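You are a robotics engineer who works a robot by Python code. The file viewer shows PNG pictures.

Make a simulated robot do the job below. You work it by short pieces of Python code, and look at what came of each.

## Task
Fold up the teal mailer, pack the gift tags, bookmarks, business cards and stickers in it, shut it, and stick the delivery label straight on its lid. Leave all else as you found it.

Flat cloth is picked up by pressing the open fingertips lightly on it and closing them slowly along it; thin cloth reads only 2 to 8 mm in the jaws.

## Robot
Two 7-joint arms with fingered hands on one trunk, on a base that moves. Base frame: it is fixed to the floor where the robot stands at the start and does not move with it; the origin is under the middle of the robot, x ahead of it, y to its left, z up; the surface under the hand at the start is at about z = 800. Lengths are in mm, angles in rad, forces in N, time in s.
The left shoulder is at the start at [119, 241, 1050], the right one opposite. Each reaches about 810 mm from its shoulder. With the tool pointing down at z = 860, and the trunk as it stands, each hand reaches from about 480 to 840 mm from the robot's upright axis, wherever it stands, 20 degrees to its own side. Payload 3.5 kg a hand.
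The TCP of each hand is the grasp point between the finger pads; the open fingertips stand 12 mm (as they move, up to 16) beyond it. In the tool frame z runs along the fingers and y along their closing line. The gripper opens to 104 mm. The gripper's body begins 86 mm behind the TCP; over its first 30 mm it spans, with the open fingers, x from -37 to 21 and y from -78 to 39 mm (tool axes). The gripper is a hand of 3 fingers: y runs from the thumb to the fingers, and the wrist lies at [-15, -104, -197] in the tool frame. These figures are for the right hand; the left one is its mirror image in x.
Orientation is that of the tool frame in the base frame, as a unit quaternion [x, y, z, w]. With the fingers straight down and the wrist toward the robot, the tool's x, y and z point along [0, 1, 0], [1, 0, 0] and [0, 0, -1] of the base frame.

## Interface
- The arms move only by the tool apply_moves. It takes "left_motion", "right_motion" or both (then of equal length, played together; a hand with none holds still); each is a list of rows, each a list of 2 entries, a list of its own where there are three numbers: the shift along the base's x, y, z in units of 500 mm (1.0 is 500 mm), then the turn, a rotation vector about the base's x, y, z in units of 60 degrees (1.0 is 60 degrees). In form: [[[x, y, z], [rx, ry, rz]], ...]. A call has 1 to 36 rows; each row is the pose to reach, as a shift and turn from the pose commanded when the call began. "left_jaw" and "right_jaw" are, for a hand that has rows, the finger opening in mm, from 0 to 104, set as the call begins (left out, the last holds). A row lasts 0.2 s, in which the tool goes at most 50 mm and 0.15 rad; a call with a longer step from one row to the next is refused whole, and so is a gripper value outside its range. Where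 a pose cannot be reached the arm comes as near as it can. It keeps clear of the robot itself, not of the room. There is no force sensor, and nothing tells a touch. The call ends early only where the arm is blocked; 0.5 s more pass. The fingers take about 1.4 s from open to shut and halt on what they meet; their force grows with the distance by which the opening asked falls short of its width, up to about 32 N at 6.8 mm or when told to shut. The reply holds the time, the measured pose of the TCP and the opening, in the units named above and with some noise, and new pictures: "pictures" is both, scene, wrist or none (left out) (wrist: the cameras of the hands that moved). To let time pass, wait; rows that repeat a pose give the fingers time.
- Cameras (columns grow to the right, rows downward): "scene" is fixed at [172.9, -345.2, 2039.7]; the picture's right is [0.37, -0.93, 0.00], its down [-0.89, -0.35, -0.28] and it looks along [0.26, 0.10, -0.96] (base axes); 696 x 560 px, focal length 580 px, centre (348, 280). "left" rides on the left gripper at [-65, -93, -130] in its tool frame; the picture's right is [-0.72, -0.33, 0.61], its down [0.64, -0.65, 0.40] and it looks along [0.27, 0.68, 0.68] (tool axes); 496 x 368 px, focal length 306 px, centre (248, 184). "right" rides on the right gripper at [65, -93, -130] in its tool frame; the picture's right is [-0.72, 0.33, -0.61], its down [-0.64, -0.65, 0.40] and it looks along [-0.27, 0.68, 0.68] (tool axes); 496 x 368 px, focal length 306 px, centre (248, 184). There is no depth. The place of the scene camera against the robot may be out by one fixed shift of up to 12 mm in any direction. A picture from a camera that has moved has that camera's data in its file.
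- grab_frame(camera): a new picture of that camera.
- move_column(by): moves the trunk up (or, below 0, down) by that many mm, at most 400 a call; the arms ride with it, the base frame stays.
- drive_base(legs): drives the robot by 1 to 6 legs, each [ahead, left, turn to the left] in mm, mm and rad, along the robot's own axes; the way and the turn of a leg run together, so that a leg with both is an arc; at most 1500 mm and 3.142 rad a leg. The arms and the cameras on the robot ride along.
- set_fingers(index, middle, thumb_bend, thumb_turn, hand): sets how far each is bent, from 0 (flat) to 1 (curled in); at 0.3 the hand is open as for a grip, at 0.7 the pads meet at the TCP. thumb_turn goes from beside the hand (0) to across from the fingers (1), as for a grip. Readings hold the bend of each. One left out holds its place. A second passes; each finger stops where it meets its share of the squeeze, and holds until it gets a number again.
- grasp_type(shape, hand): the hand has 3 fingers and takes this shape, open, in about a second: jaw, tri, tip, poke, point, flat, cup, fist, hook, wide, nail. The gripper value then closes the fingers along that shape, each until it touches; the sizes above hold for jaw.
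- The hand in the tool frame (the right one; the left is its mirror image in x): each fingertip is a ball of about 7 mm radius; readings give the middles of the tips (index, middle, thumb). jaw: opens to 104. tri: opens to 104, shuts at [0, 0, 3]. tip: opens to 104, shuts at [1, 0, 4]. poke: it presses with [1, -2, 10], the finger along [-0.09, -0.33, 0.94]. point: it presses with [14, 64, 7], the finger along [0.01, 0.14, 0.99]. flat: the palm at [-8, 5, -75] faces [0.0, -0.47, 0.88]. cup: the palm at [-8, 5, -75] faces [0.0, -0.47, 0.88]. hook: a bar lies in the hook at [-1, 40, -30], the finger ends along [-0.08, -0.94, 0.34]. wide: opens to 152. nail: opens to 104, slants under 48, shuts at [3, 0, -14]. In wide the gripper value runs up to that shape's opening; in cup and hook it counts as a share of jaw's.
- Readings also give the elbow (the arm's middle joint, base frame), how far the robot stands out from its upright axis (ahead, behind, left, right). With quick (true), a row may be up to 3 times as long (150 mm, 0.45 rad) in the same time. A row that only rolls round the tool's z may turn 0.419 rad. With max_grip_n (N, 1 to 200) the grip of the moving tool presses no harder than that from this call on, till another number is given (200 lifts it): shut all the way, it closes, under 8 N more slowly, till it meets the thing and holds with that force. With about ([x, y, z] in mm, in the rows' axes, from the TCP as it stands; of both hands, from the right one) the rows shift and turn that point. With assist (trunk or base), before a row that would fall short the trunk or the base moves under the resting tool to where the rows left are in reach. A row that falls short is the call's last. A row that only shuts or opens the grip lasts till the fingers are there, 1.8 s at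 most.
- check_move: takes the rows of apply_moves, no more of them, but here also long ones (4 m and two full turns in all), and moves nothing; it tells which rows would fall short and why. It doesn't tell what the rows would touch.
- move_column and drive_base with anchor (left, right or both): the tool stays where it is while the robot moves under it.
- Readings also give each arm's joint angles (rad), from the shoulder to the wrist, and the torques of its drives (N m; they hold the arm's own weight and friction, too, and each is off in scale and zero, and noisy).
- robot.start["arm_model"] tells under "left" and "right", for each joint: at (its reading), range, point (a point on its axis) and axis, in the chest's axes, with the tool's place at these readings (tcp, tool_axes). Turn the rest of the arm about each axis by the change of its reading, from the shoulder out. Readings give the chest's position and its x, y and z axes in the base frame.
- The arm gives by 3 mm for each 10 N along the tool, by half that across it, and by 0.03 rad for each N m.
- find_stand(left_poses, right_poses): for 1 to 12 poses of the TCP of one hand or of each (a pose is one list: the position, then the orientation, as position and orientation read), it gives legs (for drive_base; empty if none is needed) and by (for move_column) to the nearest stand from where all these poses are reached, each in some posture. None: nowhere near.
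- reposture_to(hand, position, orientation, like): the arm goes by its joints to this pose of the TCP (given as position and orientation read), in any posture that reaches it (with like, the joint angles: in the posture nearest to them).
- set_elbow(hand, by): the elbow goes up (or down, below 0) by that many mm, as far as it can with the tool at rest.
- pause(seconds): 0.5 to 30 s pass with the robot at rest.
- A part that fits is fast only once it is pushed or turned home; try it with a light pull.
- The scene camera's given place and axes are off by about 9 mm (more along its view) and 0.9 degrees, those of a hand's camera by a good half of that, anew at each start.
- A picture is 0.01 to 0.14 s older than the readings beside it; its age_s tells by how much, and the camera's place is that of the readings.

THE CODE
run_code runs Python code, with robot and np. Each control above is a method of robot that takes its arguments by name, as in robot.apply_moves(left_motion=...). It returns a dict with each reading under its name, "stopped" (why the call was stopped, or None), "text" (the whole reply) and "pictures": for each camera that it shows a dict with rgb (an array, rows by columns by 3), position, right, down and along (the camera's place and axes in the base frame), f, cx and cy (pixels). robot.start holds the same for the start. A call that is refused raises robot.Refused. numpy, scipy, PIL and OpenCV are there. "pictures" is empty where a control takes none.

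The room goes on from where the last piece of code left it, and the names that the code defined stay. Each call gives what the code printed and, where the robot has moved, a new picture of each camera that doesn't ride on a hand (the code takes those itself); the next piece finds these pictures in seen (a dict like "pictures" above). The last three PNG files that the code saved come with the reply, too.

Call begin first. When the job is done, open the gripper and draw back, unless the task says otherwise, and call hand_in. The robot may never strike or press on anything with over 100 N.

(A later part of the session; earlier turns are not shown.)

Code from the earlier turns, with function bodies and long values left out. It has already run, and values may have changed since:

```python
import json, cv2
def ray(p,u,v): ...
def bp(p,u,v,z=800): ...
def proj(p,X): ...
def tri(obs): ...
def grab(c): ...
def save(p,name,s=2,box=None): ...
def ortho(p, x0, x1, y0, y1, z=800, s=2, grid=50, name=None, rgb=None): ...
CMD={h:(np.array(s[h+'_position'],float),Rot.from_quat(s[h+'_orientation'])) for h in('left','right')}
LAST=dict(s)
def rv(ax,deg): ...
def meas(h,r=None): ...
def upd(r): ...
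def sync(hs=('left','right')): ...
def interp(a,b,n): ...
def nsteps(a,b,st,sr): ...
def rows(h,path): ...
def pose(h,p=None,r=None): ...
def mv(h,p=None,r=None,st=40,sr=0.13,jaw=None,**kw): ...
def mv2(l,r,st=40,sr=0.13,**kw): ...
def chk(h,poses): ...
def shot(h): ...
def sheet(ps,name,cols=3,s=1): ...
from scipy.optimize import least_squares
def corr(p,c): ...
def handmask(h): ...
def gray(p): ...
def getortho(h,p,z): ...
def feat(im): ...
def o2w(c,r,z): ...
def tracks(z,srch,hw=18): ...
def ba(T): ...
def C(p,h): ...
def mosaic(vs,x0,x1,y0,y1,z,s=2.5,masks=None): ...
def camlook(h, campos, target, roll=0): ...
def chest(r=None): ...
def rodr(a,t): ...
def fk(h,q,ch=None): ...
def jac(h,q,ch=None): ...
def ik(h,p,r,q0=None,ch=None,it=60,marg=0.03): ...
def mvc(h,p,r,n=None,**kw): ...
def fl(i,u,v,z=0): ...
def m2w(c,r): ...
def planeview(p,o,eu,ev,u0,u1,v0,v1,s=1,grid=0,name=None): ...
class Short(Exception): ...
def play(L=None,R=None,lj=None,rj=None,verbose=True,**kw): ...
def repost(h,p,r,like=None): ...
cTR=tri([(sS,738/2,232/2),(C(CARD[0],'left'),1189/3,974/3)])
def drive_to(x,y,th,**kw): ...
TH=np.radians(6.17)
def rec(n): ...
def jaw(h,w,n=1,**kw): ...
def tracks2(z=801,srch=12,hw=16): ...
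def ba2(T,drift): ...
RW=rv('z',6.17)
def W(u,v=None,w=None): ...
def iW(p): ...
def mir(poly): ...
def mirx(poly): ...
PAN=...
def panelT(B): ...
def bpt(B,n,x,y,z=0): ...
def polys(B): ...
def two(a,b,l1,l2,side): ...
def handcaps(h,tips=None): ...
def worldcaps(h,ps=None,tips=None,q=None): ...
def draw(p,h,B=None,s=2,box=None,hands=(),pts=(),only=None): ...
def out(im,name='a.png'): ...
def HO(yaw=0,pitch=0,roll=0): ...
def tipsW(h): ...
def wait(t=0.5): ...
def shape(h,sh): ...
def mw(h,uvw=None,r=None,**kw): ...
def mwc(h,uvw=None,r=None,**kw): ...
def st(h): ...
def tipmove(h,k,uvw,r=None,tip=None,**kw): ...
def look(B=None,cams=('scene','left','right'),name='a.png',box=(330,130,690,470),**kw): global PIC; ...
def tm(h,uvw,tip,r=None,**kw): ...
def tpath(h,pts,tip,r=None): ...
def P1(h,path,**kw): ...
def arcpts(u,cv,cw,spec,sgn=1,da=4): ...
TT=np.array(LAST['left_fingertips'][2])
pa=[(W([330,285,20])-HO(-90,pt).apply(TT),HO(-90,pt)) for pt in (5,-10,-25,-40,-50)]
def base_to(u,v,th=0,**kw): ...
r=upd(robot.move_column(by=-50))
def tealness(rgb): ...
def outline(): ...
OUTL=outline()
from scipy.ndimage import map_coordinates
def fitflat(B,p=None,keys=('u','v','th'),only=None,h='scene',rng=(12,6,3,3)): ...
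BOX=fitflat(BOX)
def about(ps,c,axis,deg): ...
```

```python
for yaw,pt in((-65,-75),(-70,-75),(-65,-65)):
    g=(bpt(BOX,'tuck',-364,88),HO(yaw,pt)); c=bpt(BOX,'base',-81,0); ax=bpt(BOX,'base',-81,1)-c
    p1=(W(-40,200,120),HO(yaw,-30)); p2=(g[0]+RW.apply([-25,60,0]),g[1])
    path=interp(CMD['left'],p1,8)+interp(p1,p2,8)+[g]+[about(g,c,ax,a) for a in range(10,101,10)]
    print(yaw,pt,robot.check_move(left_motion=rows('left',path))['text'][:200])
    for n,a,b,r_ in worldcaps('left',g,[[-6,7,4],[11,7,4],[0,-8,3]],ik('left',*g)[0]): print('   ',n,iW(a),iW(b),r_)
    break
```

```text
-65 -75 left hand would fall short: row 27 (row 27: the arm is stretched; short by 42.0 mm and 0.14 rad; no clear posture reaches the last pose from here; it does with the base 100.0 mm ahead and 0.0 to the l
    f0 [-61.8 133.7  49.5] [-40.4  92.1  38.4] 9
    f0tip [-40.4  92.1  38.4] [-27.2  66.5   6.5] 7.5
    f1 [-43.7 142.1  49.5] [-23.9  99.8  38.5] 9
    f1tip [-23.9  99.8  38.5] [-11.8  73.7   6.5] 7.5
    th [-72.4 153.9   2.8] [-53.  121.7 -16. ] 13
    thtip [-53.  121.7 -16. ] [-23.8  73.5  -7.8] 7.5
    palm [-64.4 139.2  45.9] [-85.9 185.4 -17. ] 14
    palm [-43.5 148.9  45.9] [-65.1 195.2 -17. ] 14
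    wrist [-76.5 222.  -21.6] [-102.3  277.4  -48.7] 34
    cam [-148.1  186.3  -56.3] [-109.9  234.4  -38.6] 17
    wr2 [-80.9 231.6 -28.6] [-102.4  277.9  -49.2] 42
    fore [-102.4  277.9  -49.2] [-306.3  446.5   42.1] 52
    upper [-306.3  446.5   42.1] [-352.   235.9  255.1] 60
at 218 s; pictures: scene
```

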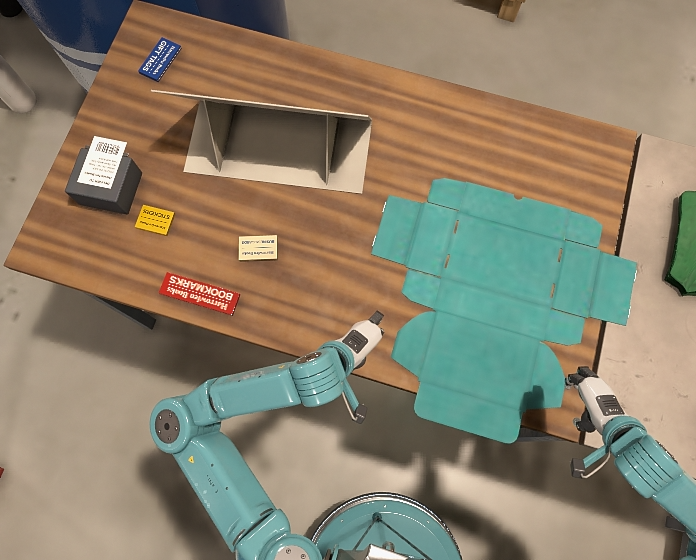

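```python
jaw('left',50)
play(L=interp(CMD['left'],p1,10)); play(L=interp(p1,p2,10)); play(L=interp(p2,g,4)); wait(); st('left')
mwc('right',[150,-190,170],HO(75,-10))
look()
```

```text
left [ 257.5 -343.2  918.3] err [-0.   1.9 -1.7] roterr [0.1 0.1 0.2] w 50.1
NOTE: ['left hand out of reach, approached as far as the arm can: row 3 (row 3: joint 5 at its end (1 is at the shoulder); short by 12.0 mm and 0.07 rad)']
STOPPED: None
left [ 259.4 -357.5  892.5] target [ 255.5 -411.4  800.8] [1.504, 1.623, -1.529, 2.309, 2.88, -0.394, -1.597]
Traceback (most recent call last):
  File "code37", line 3, in <module>
    play(L=interp(CMD['left'],p1,10)); play(L=interp(p1,p2,10)); play(L=interp(p2,g,4)); wait(); st('left')
                                       ~~~~^^^^^^^^^^^^^^^^^^^^
  File "code17", line 28, in play
    sync([h for h in P if P[h]]); raise Short()
                                  ^^^^^^^^^^^^^
Short
at 225 s; pictures: scene
```

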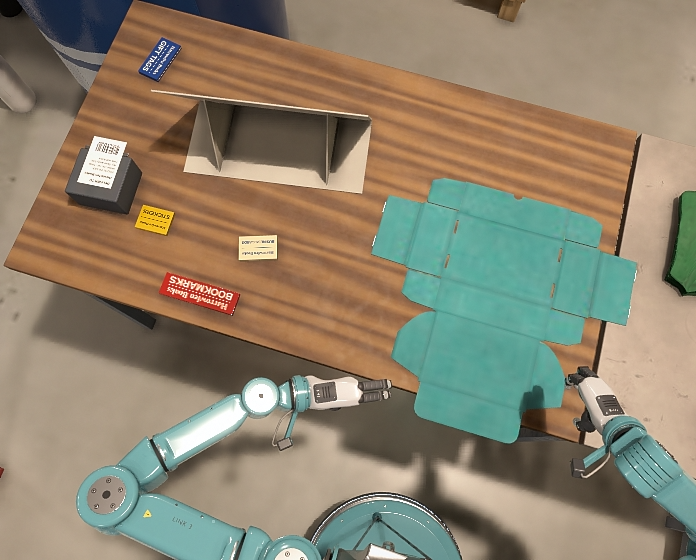

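```python
mw('left',[-30,200,130],HO(-55,-20))
def thumbhook(h):
    shape(h,'nail'); jaw(h,44); upd(robot.set_fingers(index=1.0,middle=1.0,hand=h)); wait(); print(LAST[h+'_fingertips']); return np.array(LAST[h+'_fingertips'][2])
TT=thumbhook('left'); print(LAST['left_joint angles'])
Rh=HO(-40,-15)
def chkpath(h,path):
    c=robot.check_move(**{h+'_motion':rows(h,path[-36:] if len(path)<=36 else path[::int(np.ceil(len(path)/36))])}); ok='every row' in c['text']
    if not ok: print(c['text'][:300])
    return ok
def via(h,poses,st=30,sr=0.12,start=None):
    a=start or CMD[h];o=[]
    for b in poses: o+=interp(a,b,nsteps(a,b,st,sr)); a=b
    return o
def tp(uvw,tip,r): return (W(uvw)-r.apply(tip),r)
path=via('left',[tp([-62,70,60],TT,Rh),tp([-62,70,-12],TT,Rh),tp([-36,50,-12],TT,Rh)],st=20)
if chkpath('left',path): P1('left',path); st('left'); print(LAST['left_joint angles'])
mwc('right',[150,-200,170],HO(80,-10))
look()
```

```text
left [ 266.7 -343.9  930.2] err [-0.8  0.1  0.2] roterr [ 0.1 -0.  -0.3] w 50.1
[[-5.0, -8.4, -53.1], [9.5, -7.1, -57.0], [-1.0, -30.2, -15.3]]
[1.552, 1.566, -1.164, 2.405, 1.798, -0.656, -0.173]
left hand would fall short: row 4, 5, 6, 7, 8, 9, 10, 11, 12, 13 (row 4: joint 4 at its end (1 is at the shoulder); short by 18.0 mm and 0.035 rad; another posture of the arm reaches the last pose; with assist the robot looks for a place from which the rows are in reach)
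left fingertips at the last 
right [ 490.3 -721.6  971.3] err [0.9 0.7 1.3] roterr [-0.2  0.2  0.2] w 50.4
at 232 s; pictures: scene, a.png, s.png
```

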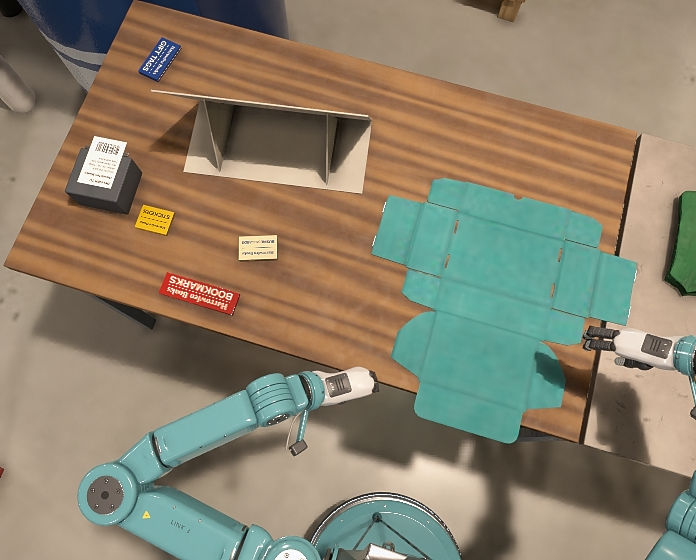

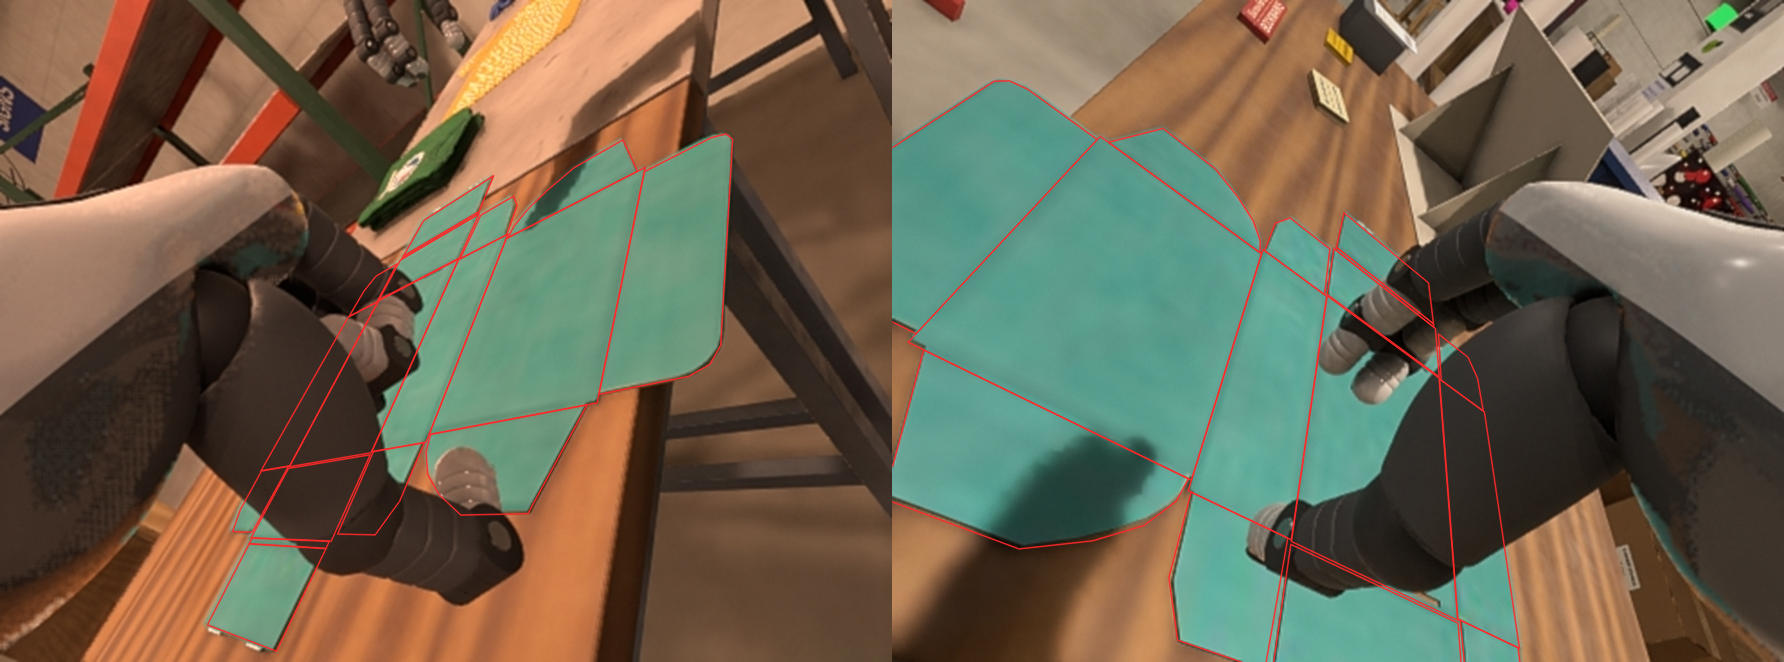

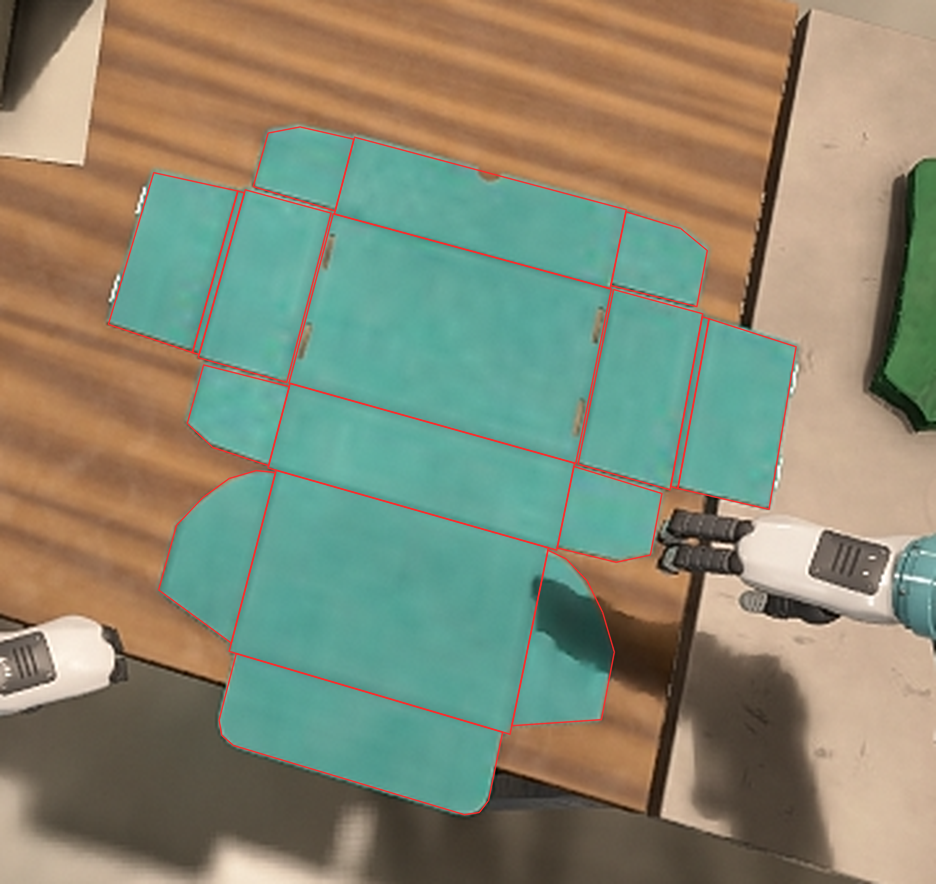

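```python
Rh=HO(-85,-10)
path=via('left',[tp([-24,125,60],TT,Rh),tp([-24,120,-12],TT,Rh),tp([-24,87,-12],TT,Rh)],st=20)
if chkpath('left',path):
    P1('left',path); st('left')
    pts=[(259.5-283.5*np.cos(a)+2,87,-8+283.5*np.sin(a)) for a in np.radians(np.arange(2,17,2))]
    P1('left',tpath('left',pts,TT)); st('left')
look()
```

```text
left [ 292.3 -486.4  778.3] err [-0.5  0.9  0.1] roterr [-0.1  0.  -0.2] w 34.3
left W [-20.6  55.7 -21.7] err [-0.4  0.9  0.1] tips [[-26.0, 70.6, 34.7], [-12.5, 73.5, 33.2], [-24.3, 88.0, -12.0]] w 34.3
left [ 304.9 -485.2  861.1] err [-0.9  0.7  0.8] roterr [-0.1 -0.1 -0.1] w 34.3
left W [-8.  55.6 61.1] err [-0.8  0.8  0.8] tips [[-13.5, 70.4, 117.5], [-0.0, 73.4, 116.0], [-11.7, 87.8, 70.8]] w 34.3
at 237 s; pictures: scene, a.png, s.png
```

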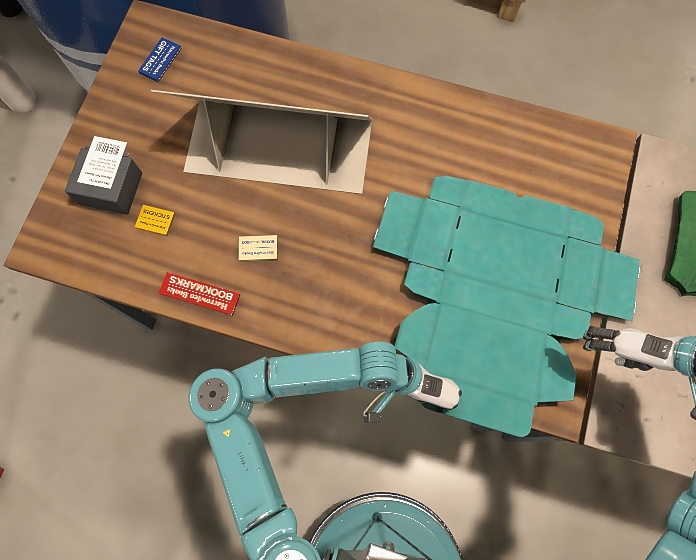

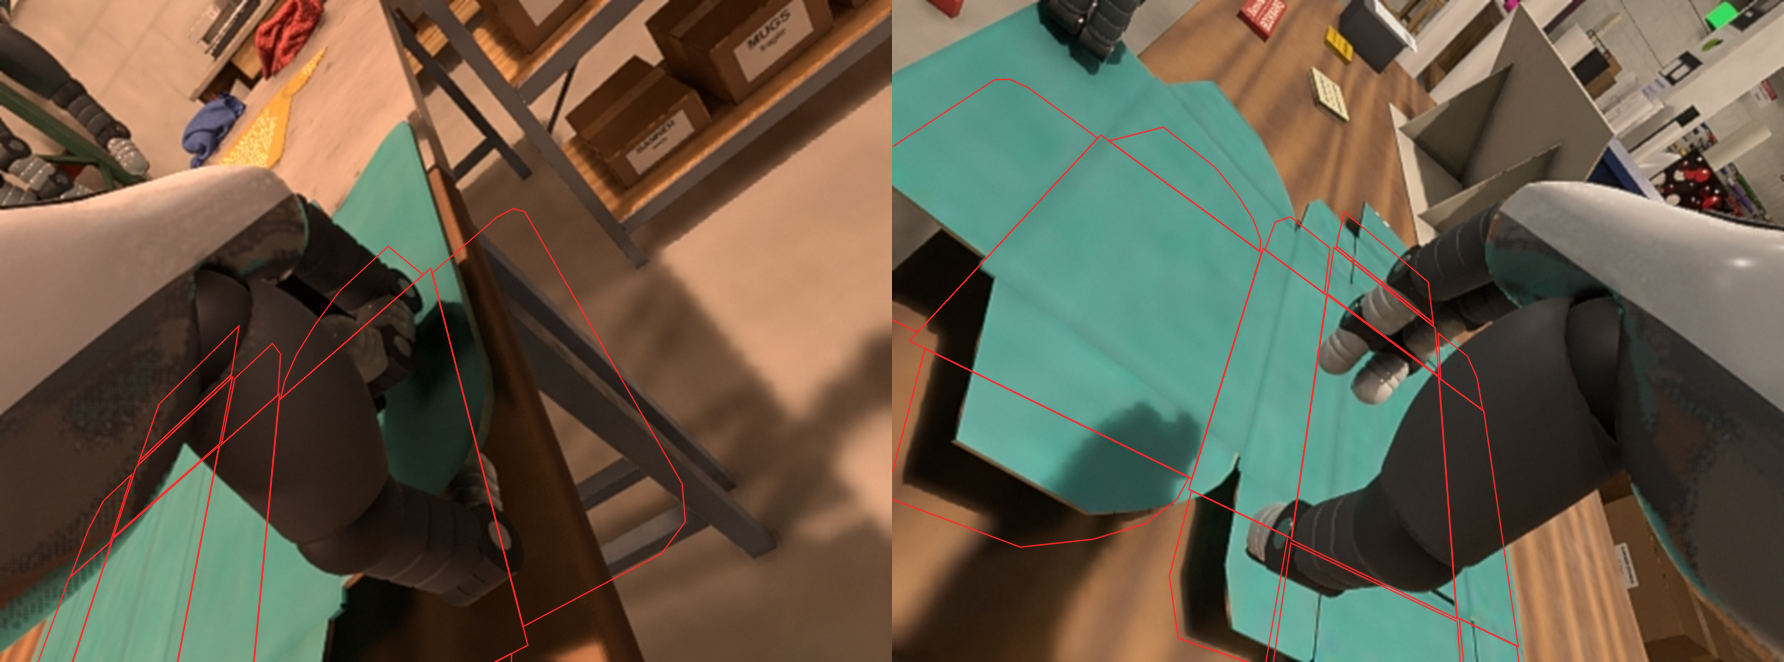

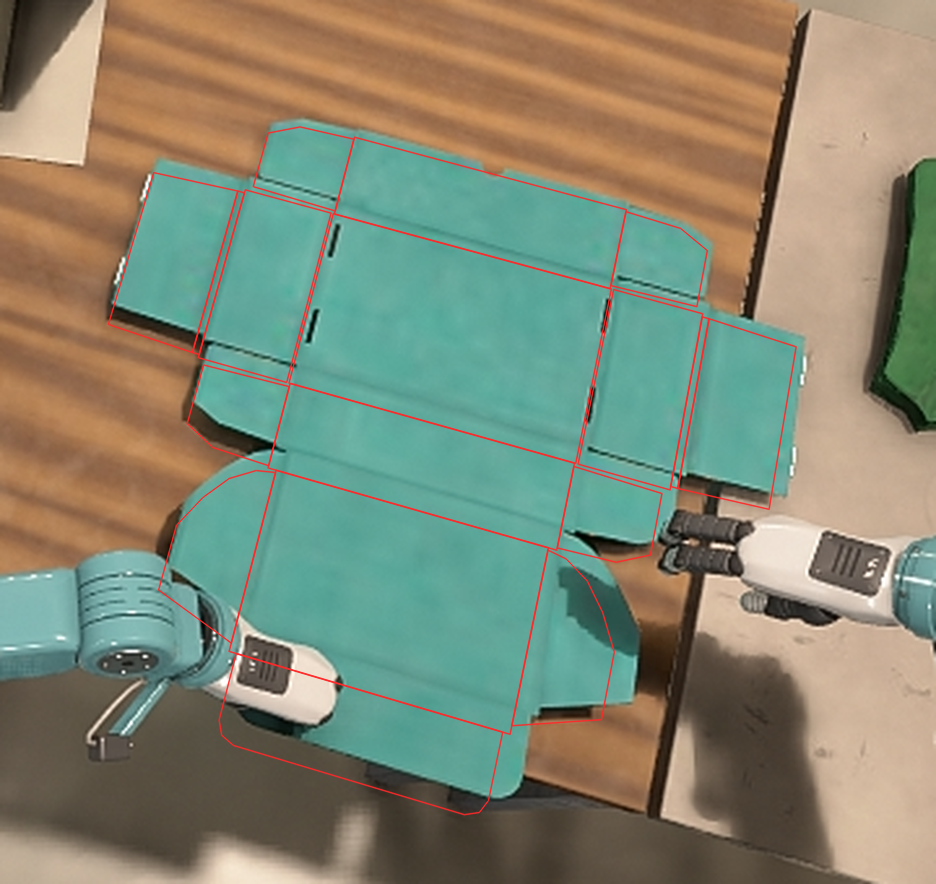

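```python
P1('left',tpath('left',pts[::-1]+[(-24,87,-13)],TT))
tm('left',[-24,120,-13],TT,st=15)
BOX=fitflat(BOX)
print(iW(bpt(BOX,'tuck',-360,110)),iW(bpt(BOX,'base',-81,0)))
hp=iW(bpt(BOX,'base',-25,-20))
print(chk('right',[(W(hp[0],hp[1],60),HO(70,0)),(W(hp[0],hp[1],8),HO(70,0))])['text'][:300])
look()
```

```text
left [ 291.9 -487.2  777.2] err [-0.9  0.1  0. ] roterr [-0.1 -0.1 -0.1] w 34.3
fit {'u': 345.4, 'v': -13.0, 'th': 0.4} n 247 med 0.73
[-15.3  94.6   0.8] [264.4 -13.5   0.8]
right hand would fall short: row 1, 2 (row 1: the arm is stretched; short by 128.0 mm and 0.122 rad; no clear posture reaches the last pose from here; it does with the base 100.0 mm ahead and 0.0 to the left and the trunk moved by -150.0; with assist the robot looks for a place from which the rows a
at 240 s; pictures: scene, a.png, s.png
```

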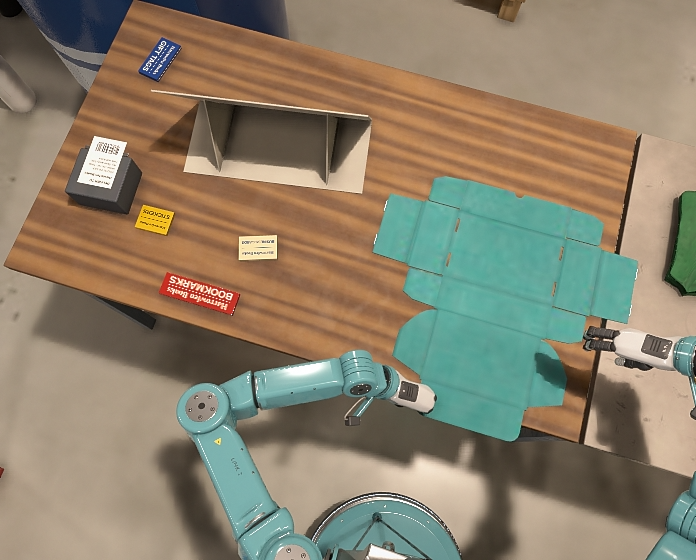

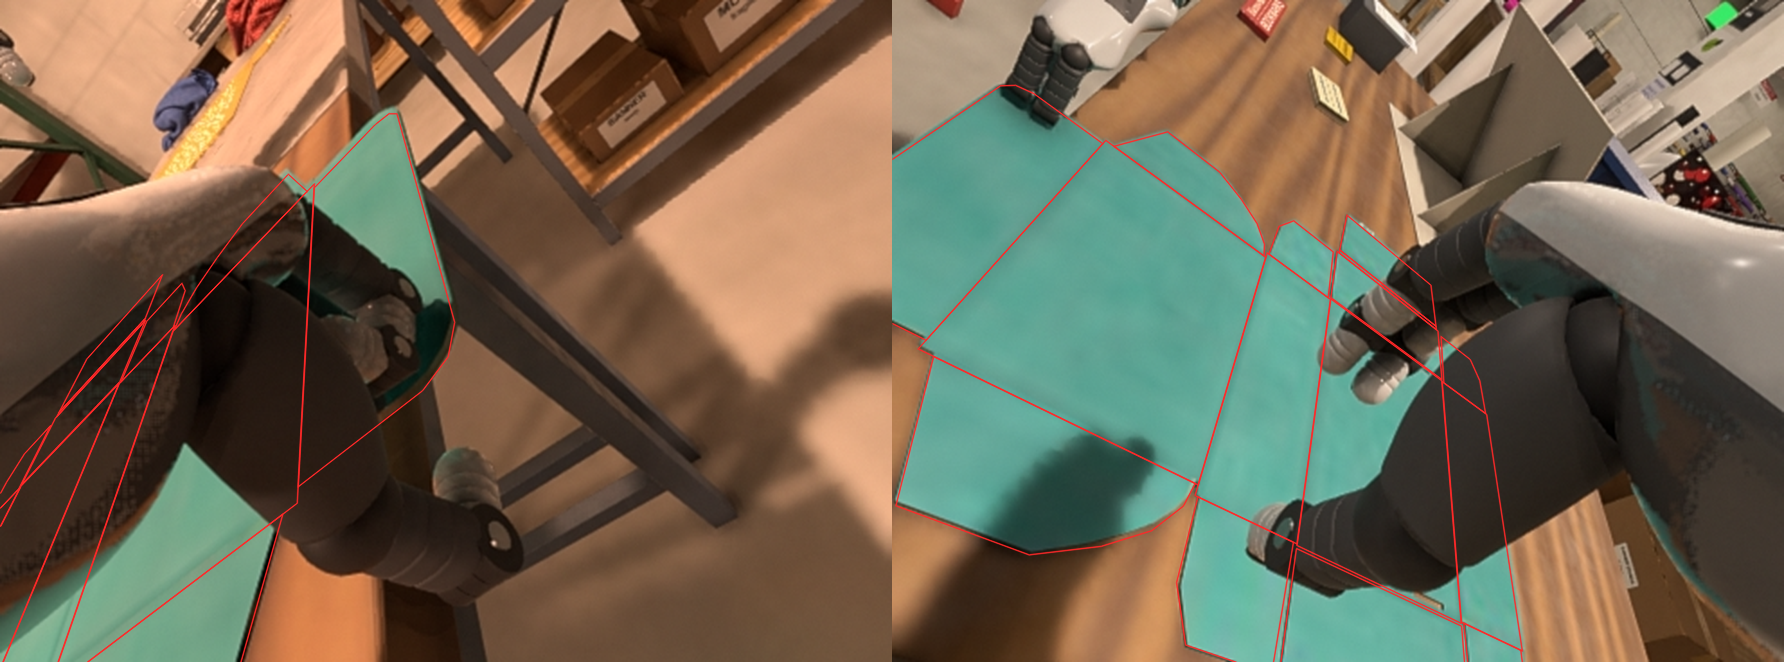

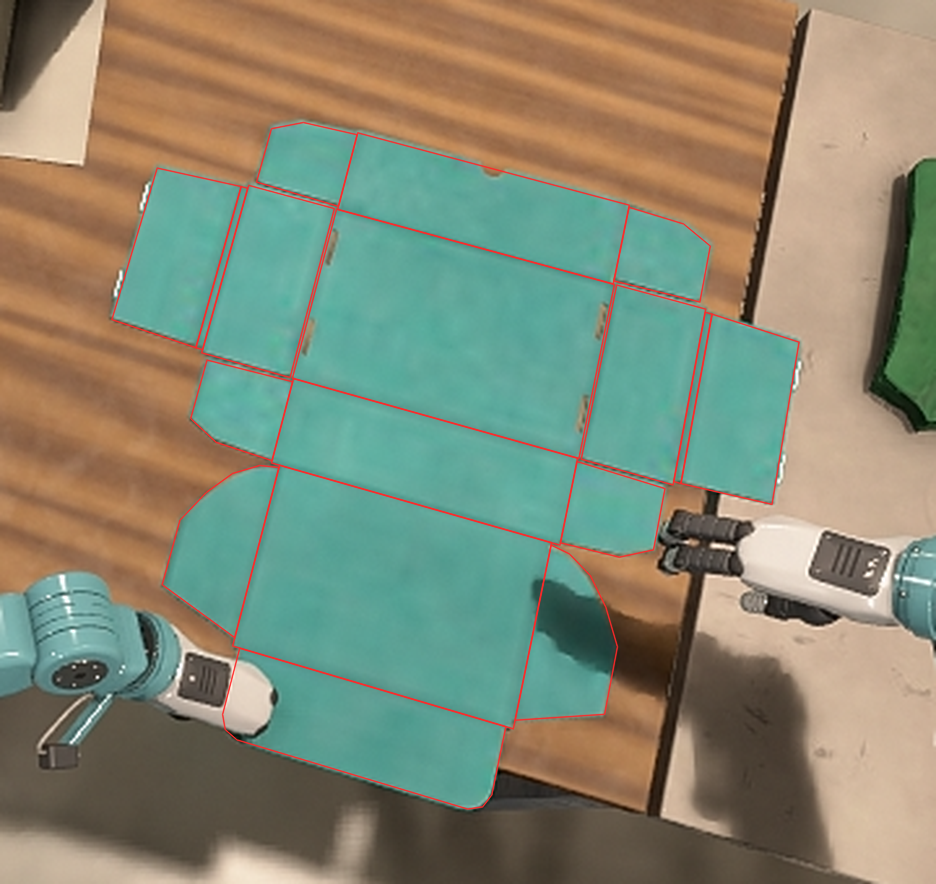

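```python
def seg_pts(a,b,step=6):
    n=max(2,int(np.linalg.norm(b-a)/step)+1); return a+(b-a)*np.linspace(0,1,n)[:,None]
def poly_d2(P,X):
    P=np.array(P,float);n=len(P);d=np.full(len(X),1e9);sg=[]
    for i in range(n):
        a,b=P[i],P[(i+1)%n];e=b-a;t=np.clip((X-a)@e/(e@e),0,1);d=np.minimum(d,np.linalg.norm(X-a-t[:,None]*e,axis=1));sg.append(e[0]*(X-a)[:,1]-e[1]*(X-a)[:,0])
    sg=np.array(sg);ins=(sg>=0).all(0)|(sg<=0).all(0);d[ins]=0;return d
def boxd(X,lo,hi):
    return np.linalg.norm(np.maximum(np.maximum(np.array(lo)-X,X-np.array(hi)),0),axis=1)
STAND=[np.array(x,float) for x in([400.7,336.5,0],[331.8,750.3,0],[589,366,0],[443,340.4,261],[373,758,261])]
def clear(h,ps,B=None,tips=None,q=None,other=None,thr=10):
    caps=worldcaps(h,ps,tips,q);o={}
    def put(k,d):
        if d<thr and d<o.get(k,1e9): o[k]=round(float(d),1)
    Tm=panelT(B) if B else {}
    for n,a,b,r_ in caps:
        X=seg_pts(a,b);Xw=iW(X)
        put((n,'table'),boxd(Xw,[0,-2000,-40],[740,1050,0]).min()-r_)
        Xs=rv('z',-9.4).apply(Xw-STAND[0]); put((n,'stand'),boxd(Xs,[0,0,0],[190,420,30]).min()-r_); put((n,'card'),boxd(Xs,[25,0,0],[190,420,265]).min()-r_)
        for pn,(Rm,t) in Tm.items():
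            L=(X-t)@Rm; put((n,pn),np.hypot(poly_d2(PAN[pn][3],L[:,:2]),L[:,2]).min()-r_-0.75)
        if other:
            for n2,a2,b2,r2 in other:
                put((n,'o_'+n2),np.linalg.norm(X[:,None]-seg_pts(a2,b2)[None],axis=2).min()-r_-r2)
    return o
def clearpath(h,path,Bs=None,tips=None,every=1,other=True,thr=8,arm=True):
    oh='left' if h=='right' else 'right'
    oc=worldcaps(oh,q=LAST[oh+'_joint angles']) if other is True else other
    q=LAST[h+'_joint angles'];res={}
    for i,ps in enumerate(path):
        if arm: q,e1,e2=ik(h,*ps,q0=q)
        if i%every and i!=len(path)-1: continue
        B=Bs[i] if isinstance(Bs,list) else Bs
        for k,d in clear(h,ps,B,tips,q if arm else None,oc,thr).items():
            if d<res.get(k,(1e9,))[0]: res[k]=(d,i)
    print(h,'clear:',{f'{a}-{b}':v for (a,b),v in sorted(res.items(),key=lambda x:x[1])}); return res
tm('left',[-40,150,-10],TT,st=15); tm('left',[-40,170,110],TT)
shape('left','flat'); wait(); print(LAST['left_fingertips'])
FT=np.mean(LAST['left_fingertips'][:2],0)
mwc('right',[130,-80,60],HO(85,0)); mw('right',[130,-80,20],st=15,verbose=False); mw('right',[130,-80,8],st=4); st('right')
```

```text
[[-12.4, 96.1, -23.6], [10.0, 105.4, -19.1], [-40.0, 56.1, -45.4]]
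right [ 458.8 -603.4  857.4] err [ 2.2  1.8 -2.6] roterr [-0.2 -0.   0.1] w 50.4
right [ 458.6 -603.8  814. ] err [2.  1.4 6. ] roterr [ 0.3 -0.2  0.2] w 49.8
right W [132.1 -78.9  14. ] err [2.1 1.1 6. ] tips [[128.8, -47.2, 9.8], [145.6, -47.9, 10.4], [129.0, -111.4, 11.4]] w 49.8
at 248 s; pictures: scene
```

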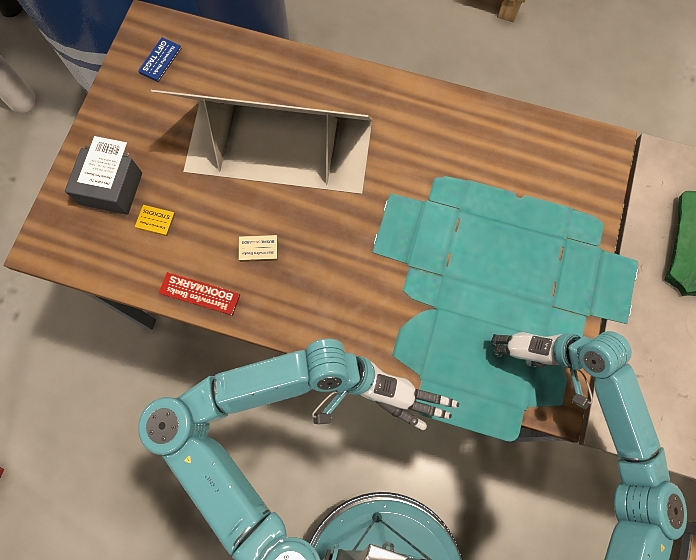

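```python
def press(h,u,v,r=None,w=8,hi=35):
    c=iW(CMD[h][0]); 
    if c[2]<hi: mw(h,[c[0],c[1],hi],verbose=False,st=20)
    mwc(h,[u,v,max(hi,35)],r,verbose=False); mw(h,[u,v,19],st=12,verbose=False); mw(h,[u,v,w],st=4,verbose=False); st(h)
press('right',60,-45,HO(88,0))
MT=np.array(LAST['left_fingertips'][1])
def foldpts(B,n,x,y,angs,off=8.0):
    # places of a fingertip ball that touches the outer face of panel n at flat point (x,y)
    o=[];Bs=[]
    for a in angs:
        B2=dict(B);B2[n]=a;o.append(iW(bpt(B2,n,x,y,-off)));Bs.append(B2)
    return o,Bs
angs=np.arange(-10,81,6.)
pts,Bs=foldpts(BOX,'tuck',-366,25,angs)
Rh=HO(-70,-27)
pre=via('left',[tp([-65,60,50],MT,Rh),tp([-65,30,-20],MT,Rh),tp(pts[0],MT,Rh)],st=20)
path=tpath('left',pts,MT,Rh)
chkpath('left',pre+path); clearpath('left',pre,BOX); clearpath('left',path,Bs);
```

```text
right W [ 62.2 -45.   14.2] err [ 2.2 -0.   6.2] tips [[57.9, -13.9, 9.8], [74.2, -13.4, 10.5], [61.7, -78.9, 10.9]] w 50.4
left clear: {'f1-tuck': (-7.4, 13), 'f1tip-tuck': (-1.7, 13), 'f0tip-tuck': (0.7, 13), 'f0-tuck': (4.6, 13)}
left clear: {'f1-tuck': (-9.6, 3), 'f1tip-tuck': (-8.2, 0), 'f0tip-tuck': (-3.3, 0)}
at 252 s; pictures: scene
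```

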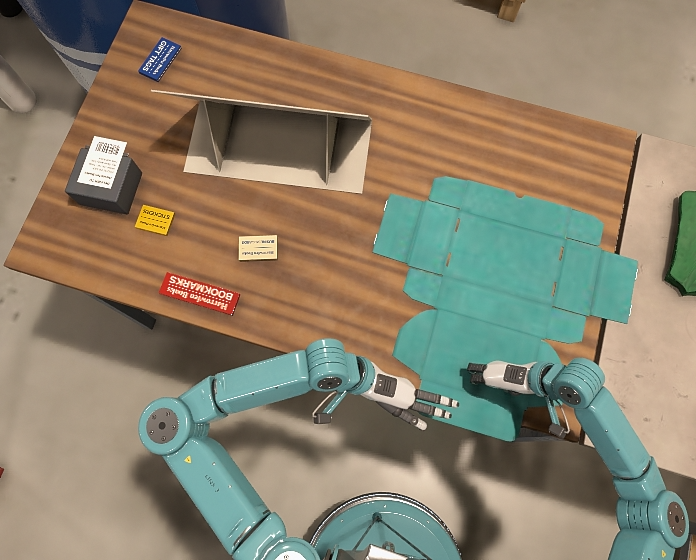

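```python
pre=via('left',[tp([-68,60,50],MT,Rh),tp([-68,30,-32],MT,Rh),tp([-19,10,-32],MT,Rh)],st=20)
clearpath('left',pre,BOX)
P1('left',pre+via('left',[path[0]],st=7,start=pre[-1])+path); st('left');st('right'); print(LAST['left_joint torques'],LAST['left_joint angles'])
BOX['tuck']=80; look()
```

```text
left clear: {'f0-tuck': (6.8, 14), 'f1-tuck': (7.8, 14)}
left [ 282.8 -458.2  787.2] err [-1.8 -1.9  2.5] roterr [ 0.1 -0.4 -0.5] w 96.1
left W [-27.   84.8 -12.8] err [-2.  -1.7  2.5] tips [[-14.1, 10.8, 52.7], [10.6, 7.7, 54.5], [-56.7, 44.8, 54.5]] w 96.1
right W [ 62.9 -43.9  14.5] err [2.9 1.1 6.5] tips [[58.0, -11.1, 9.8], [74.9, -12.3, 10.7], [62.1, -75.7, 11.7]] w 50.3
[8.26, 3.31, 7.75, 1.69, 0.16, 1.78, 0.36] [1.203, 1.134, -1.368, 2.21, 1.503, -0.328, -0.424]
at 259 s; pictures: scene, a.png, s.png
```

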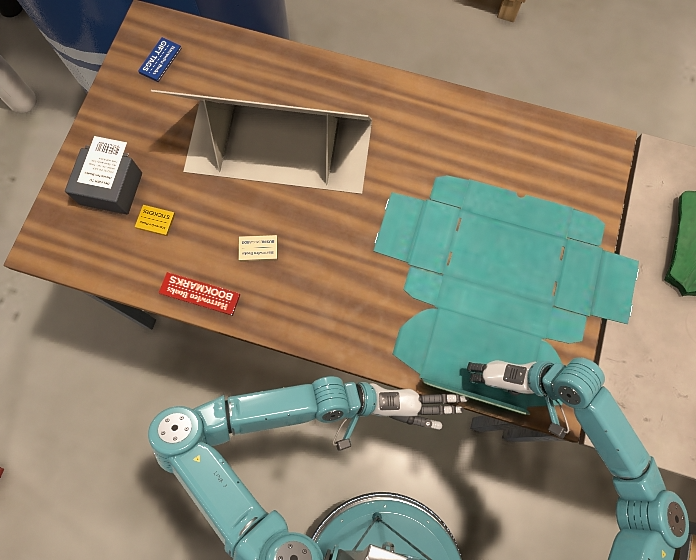

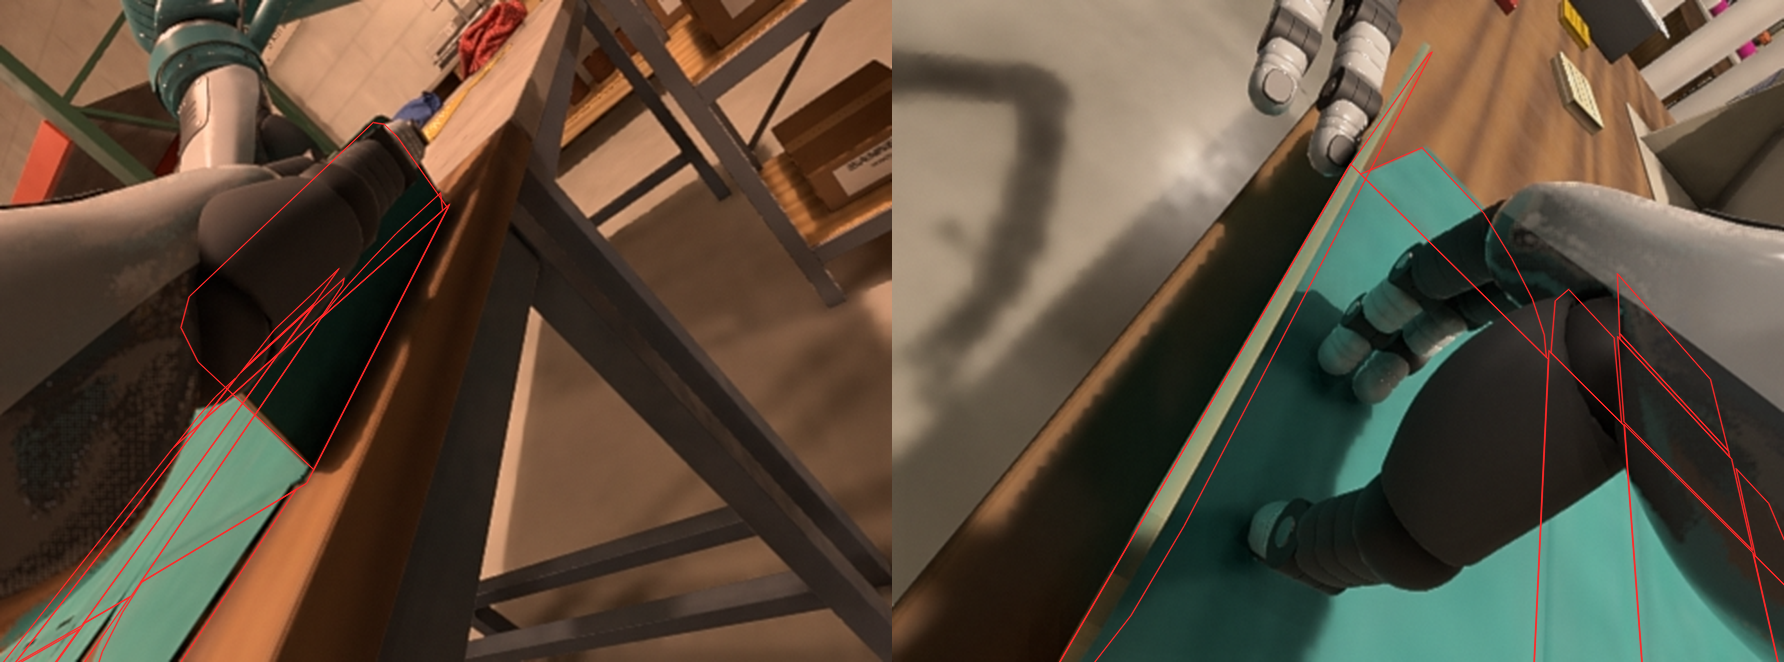

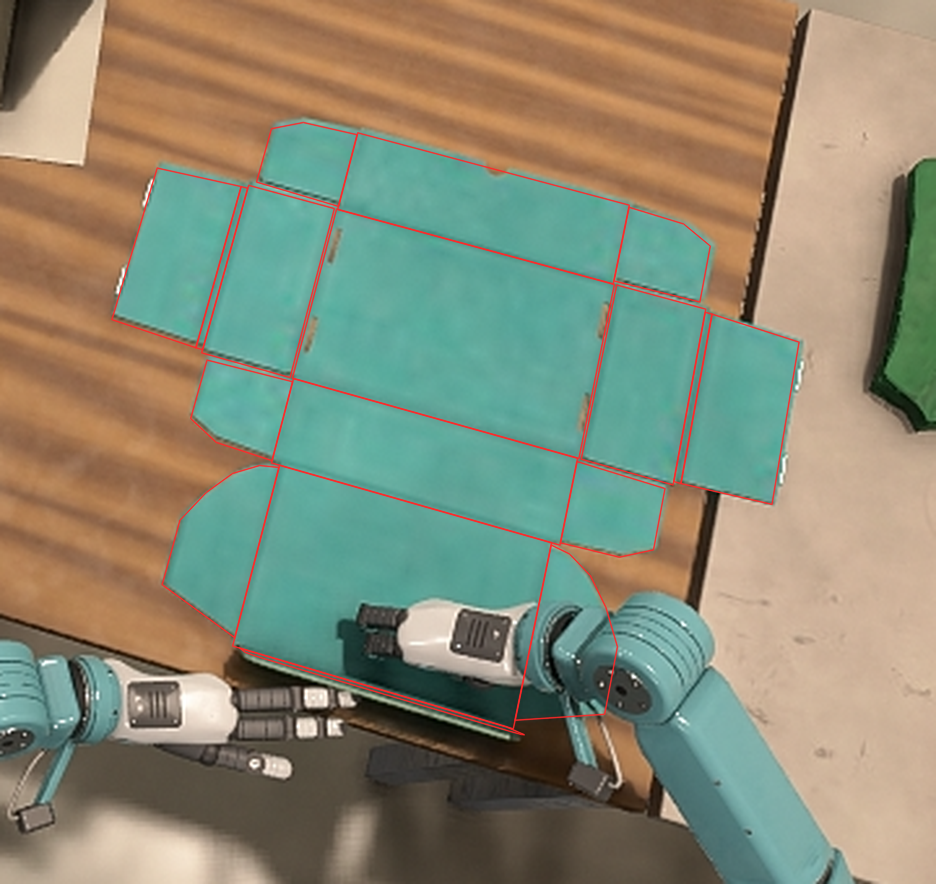

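```python
tm('left',[-60,20,50],MT,st=12); print(LAST['left_joint torques'])
def fan(p,h,B,n,angs,s=2,box=None):
    # draws the free edges of panel n for several angles
    q=C(p,h); im=draw(p,h,None,s,box); x0,y0=box[:2] if box else (0,0)
    cols=[(255,0,0),(255,160,0),(255,255,0),(0,255,0),(0,200,255),(80,80,255),(255,0,255),(255,255,255)]
    for i,a in enumerate(angs):
        B2=dict(B);B2[n]=a;P=polys(B2)[n]; uv=((proj(q,P)-[x0,y0])*s*16).astype(np.int32)
        cv2.polylines(im,[uv],True,cols[i%8],1,cv2.LINE_AA,4); cv2.putText(im,str(a),(10+45*i,20),0,0.6,cols[i%8],2)
    return im
a=shot('right'); wait(10); b=shot('right'); c=shot('left')
BOX=fitflat(BOX,only=('base','front','eFL','eFR','iL','iR','eBL','eBR','wL'))
sheet([fan(a,'right',BOX,'tuck',[20,30,40,50,60,70],1.8),fan(b,'right',BOX,'tuck',[20,30,40,50,60,70],1.8)],'a.png',2)
out(fan(c,'left',BOX,'tuck',[20,30,40,50,60,70]),'b.png')
```

```text
[5.08, 3.68, 4.4, 2.91, 0.09, 0.87, 0.17]
fit {'u': 348.1, 'v': -14.9, 'th': 0.1} n 184 med 0.5
at 271 s; pictures: scene, a.png, b.png
```

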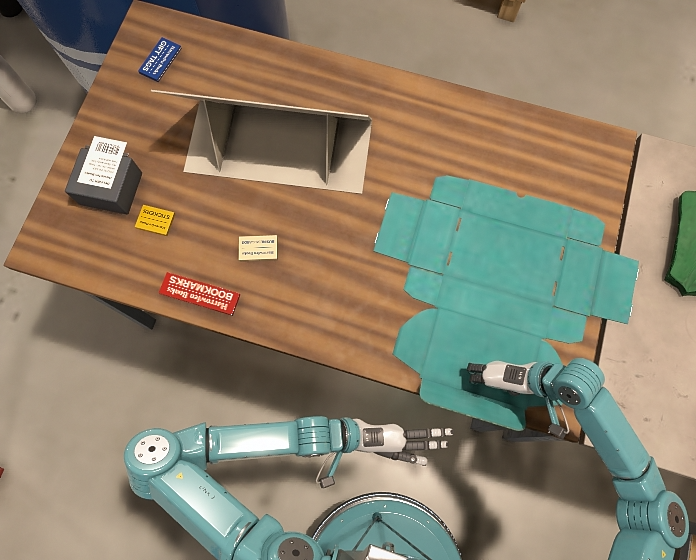

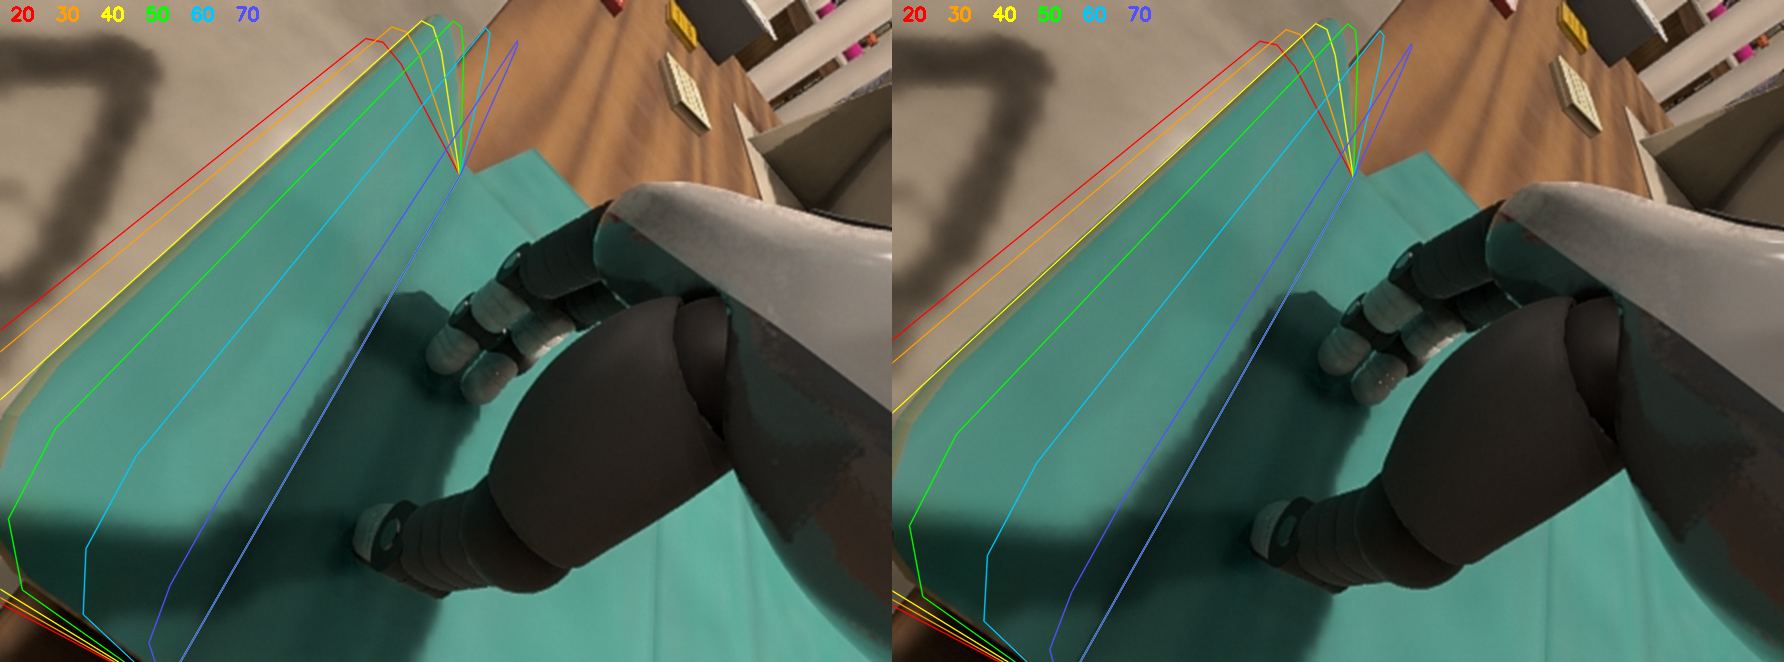

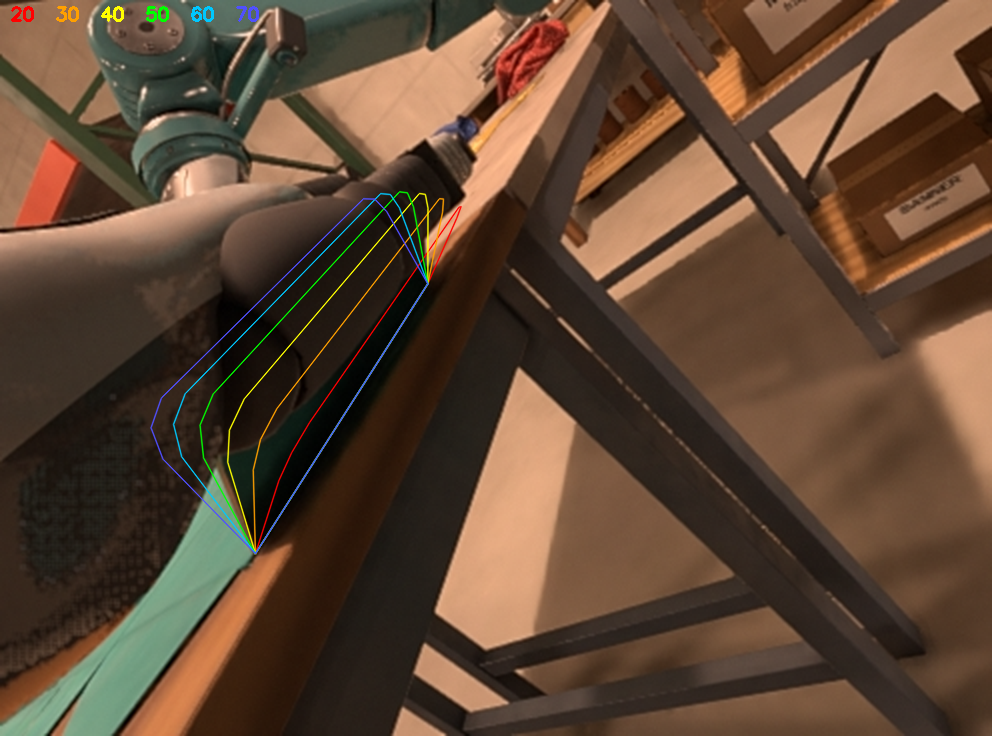

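```python
BOX['tuck']=42
press('right',122,-30,HO(88,0),w=6)
angs=np.arange(32,126,6.)
pts,Bs=foldpts(BOX,'tuck',-368,10,angs)
Rs=[HO(-70,-27+17*min(1,max(0,(a-70)/50))) for a in angs]
path=[tp(p_,MT,r_) for p_,r_ in zip(pts,Rs)]
pre=via('left',[tp([-55,15,25],MT,Rh),path[0]],st=15)
ok=chkpath('left',pre+path); clearpath('left',pre,BOX); clearpath('left',path,Bs);
if ok:
    P1('left',pre+path); st('left'); st('right'); print(LAST['left_joint torques']); a=shot('right')
    P1('left',path[::-2]+[pre[0]],verbose=False) if False else P1('left',via('left',path[::-1][:10],st=20,sr=.14)+via('left',[tp([-55,15,50],MT,Rh)],start=path[::-1][9],st=20))
    b=shot('right')
    BOX=fitflat(BOX,only=('base','front','eFL','eFR','iL','iR','eBL','eBR','wL'))
    sheet([fan(a,'right',BOX,'tuck',[100,110,120,130],1.8),fan(b,'right',BOX,'tuck',[60,70,80,90,100],1.8)],'a.png',2)
```

```text
right W [122.4 -30.4  15.4] err [ 0.4 -0.4  9.4] tips [[118.6, 2.0, 12.3], [135.4, 1.8, 12.5], [122.5, -64.0, 12.0]] w 50.4
left clear: {'f1tip-tuck': (6.9, 4)}
left clear: {'f1-tuck': (-2.8, 0), 'f1tip-tuck': (-2.4, 0)}
left [ 317.  -453.8  816.2] err [-3.1 -0.6  3.4] roterr [-0.3 -0.3 -1. ] w 96.1
left W [ 7.4 85.5 16.2] err [-3.2 -0.2  3.4] tips [[25.2, -3.3, 57.8], [50.8, -7.1, 57.9], [-16.3, 28.7, 72.9]] w 96.1
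right W [122.6 -31.   15.7] err [ 0.6 -1.   9.7] tips [[117.3, 3.0, 11.6], [135.0, 0.3, 11.6], [121.8, -63.2, 12.6]] w 50.5
[10.22, 1.52, 7.63, -0.73, -0.59, 0.99, 0.4]
left [ 216.7 -456.9  787.3] err [0.8 1.6 2.2] roterr [-0.2  0.1 -0.3] w 96.1
fit {'u': 348.1, 'v': -14.7, 'th': 0.1} n 172 med 0.52
at 284 s; pictures: scene, a.png
```

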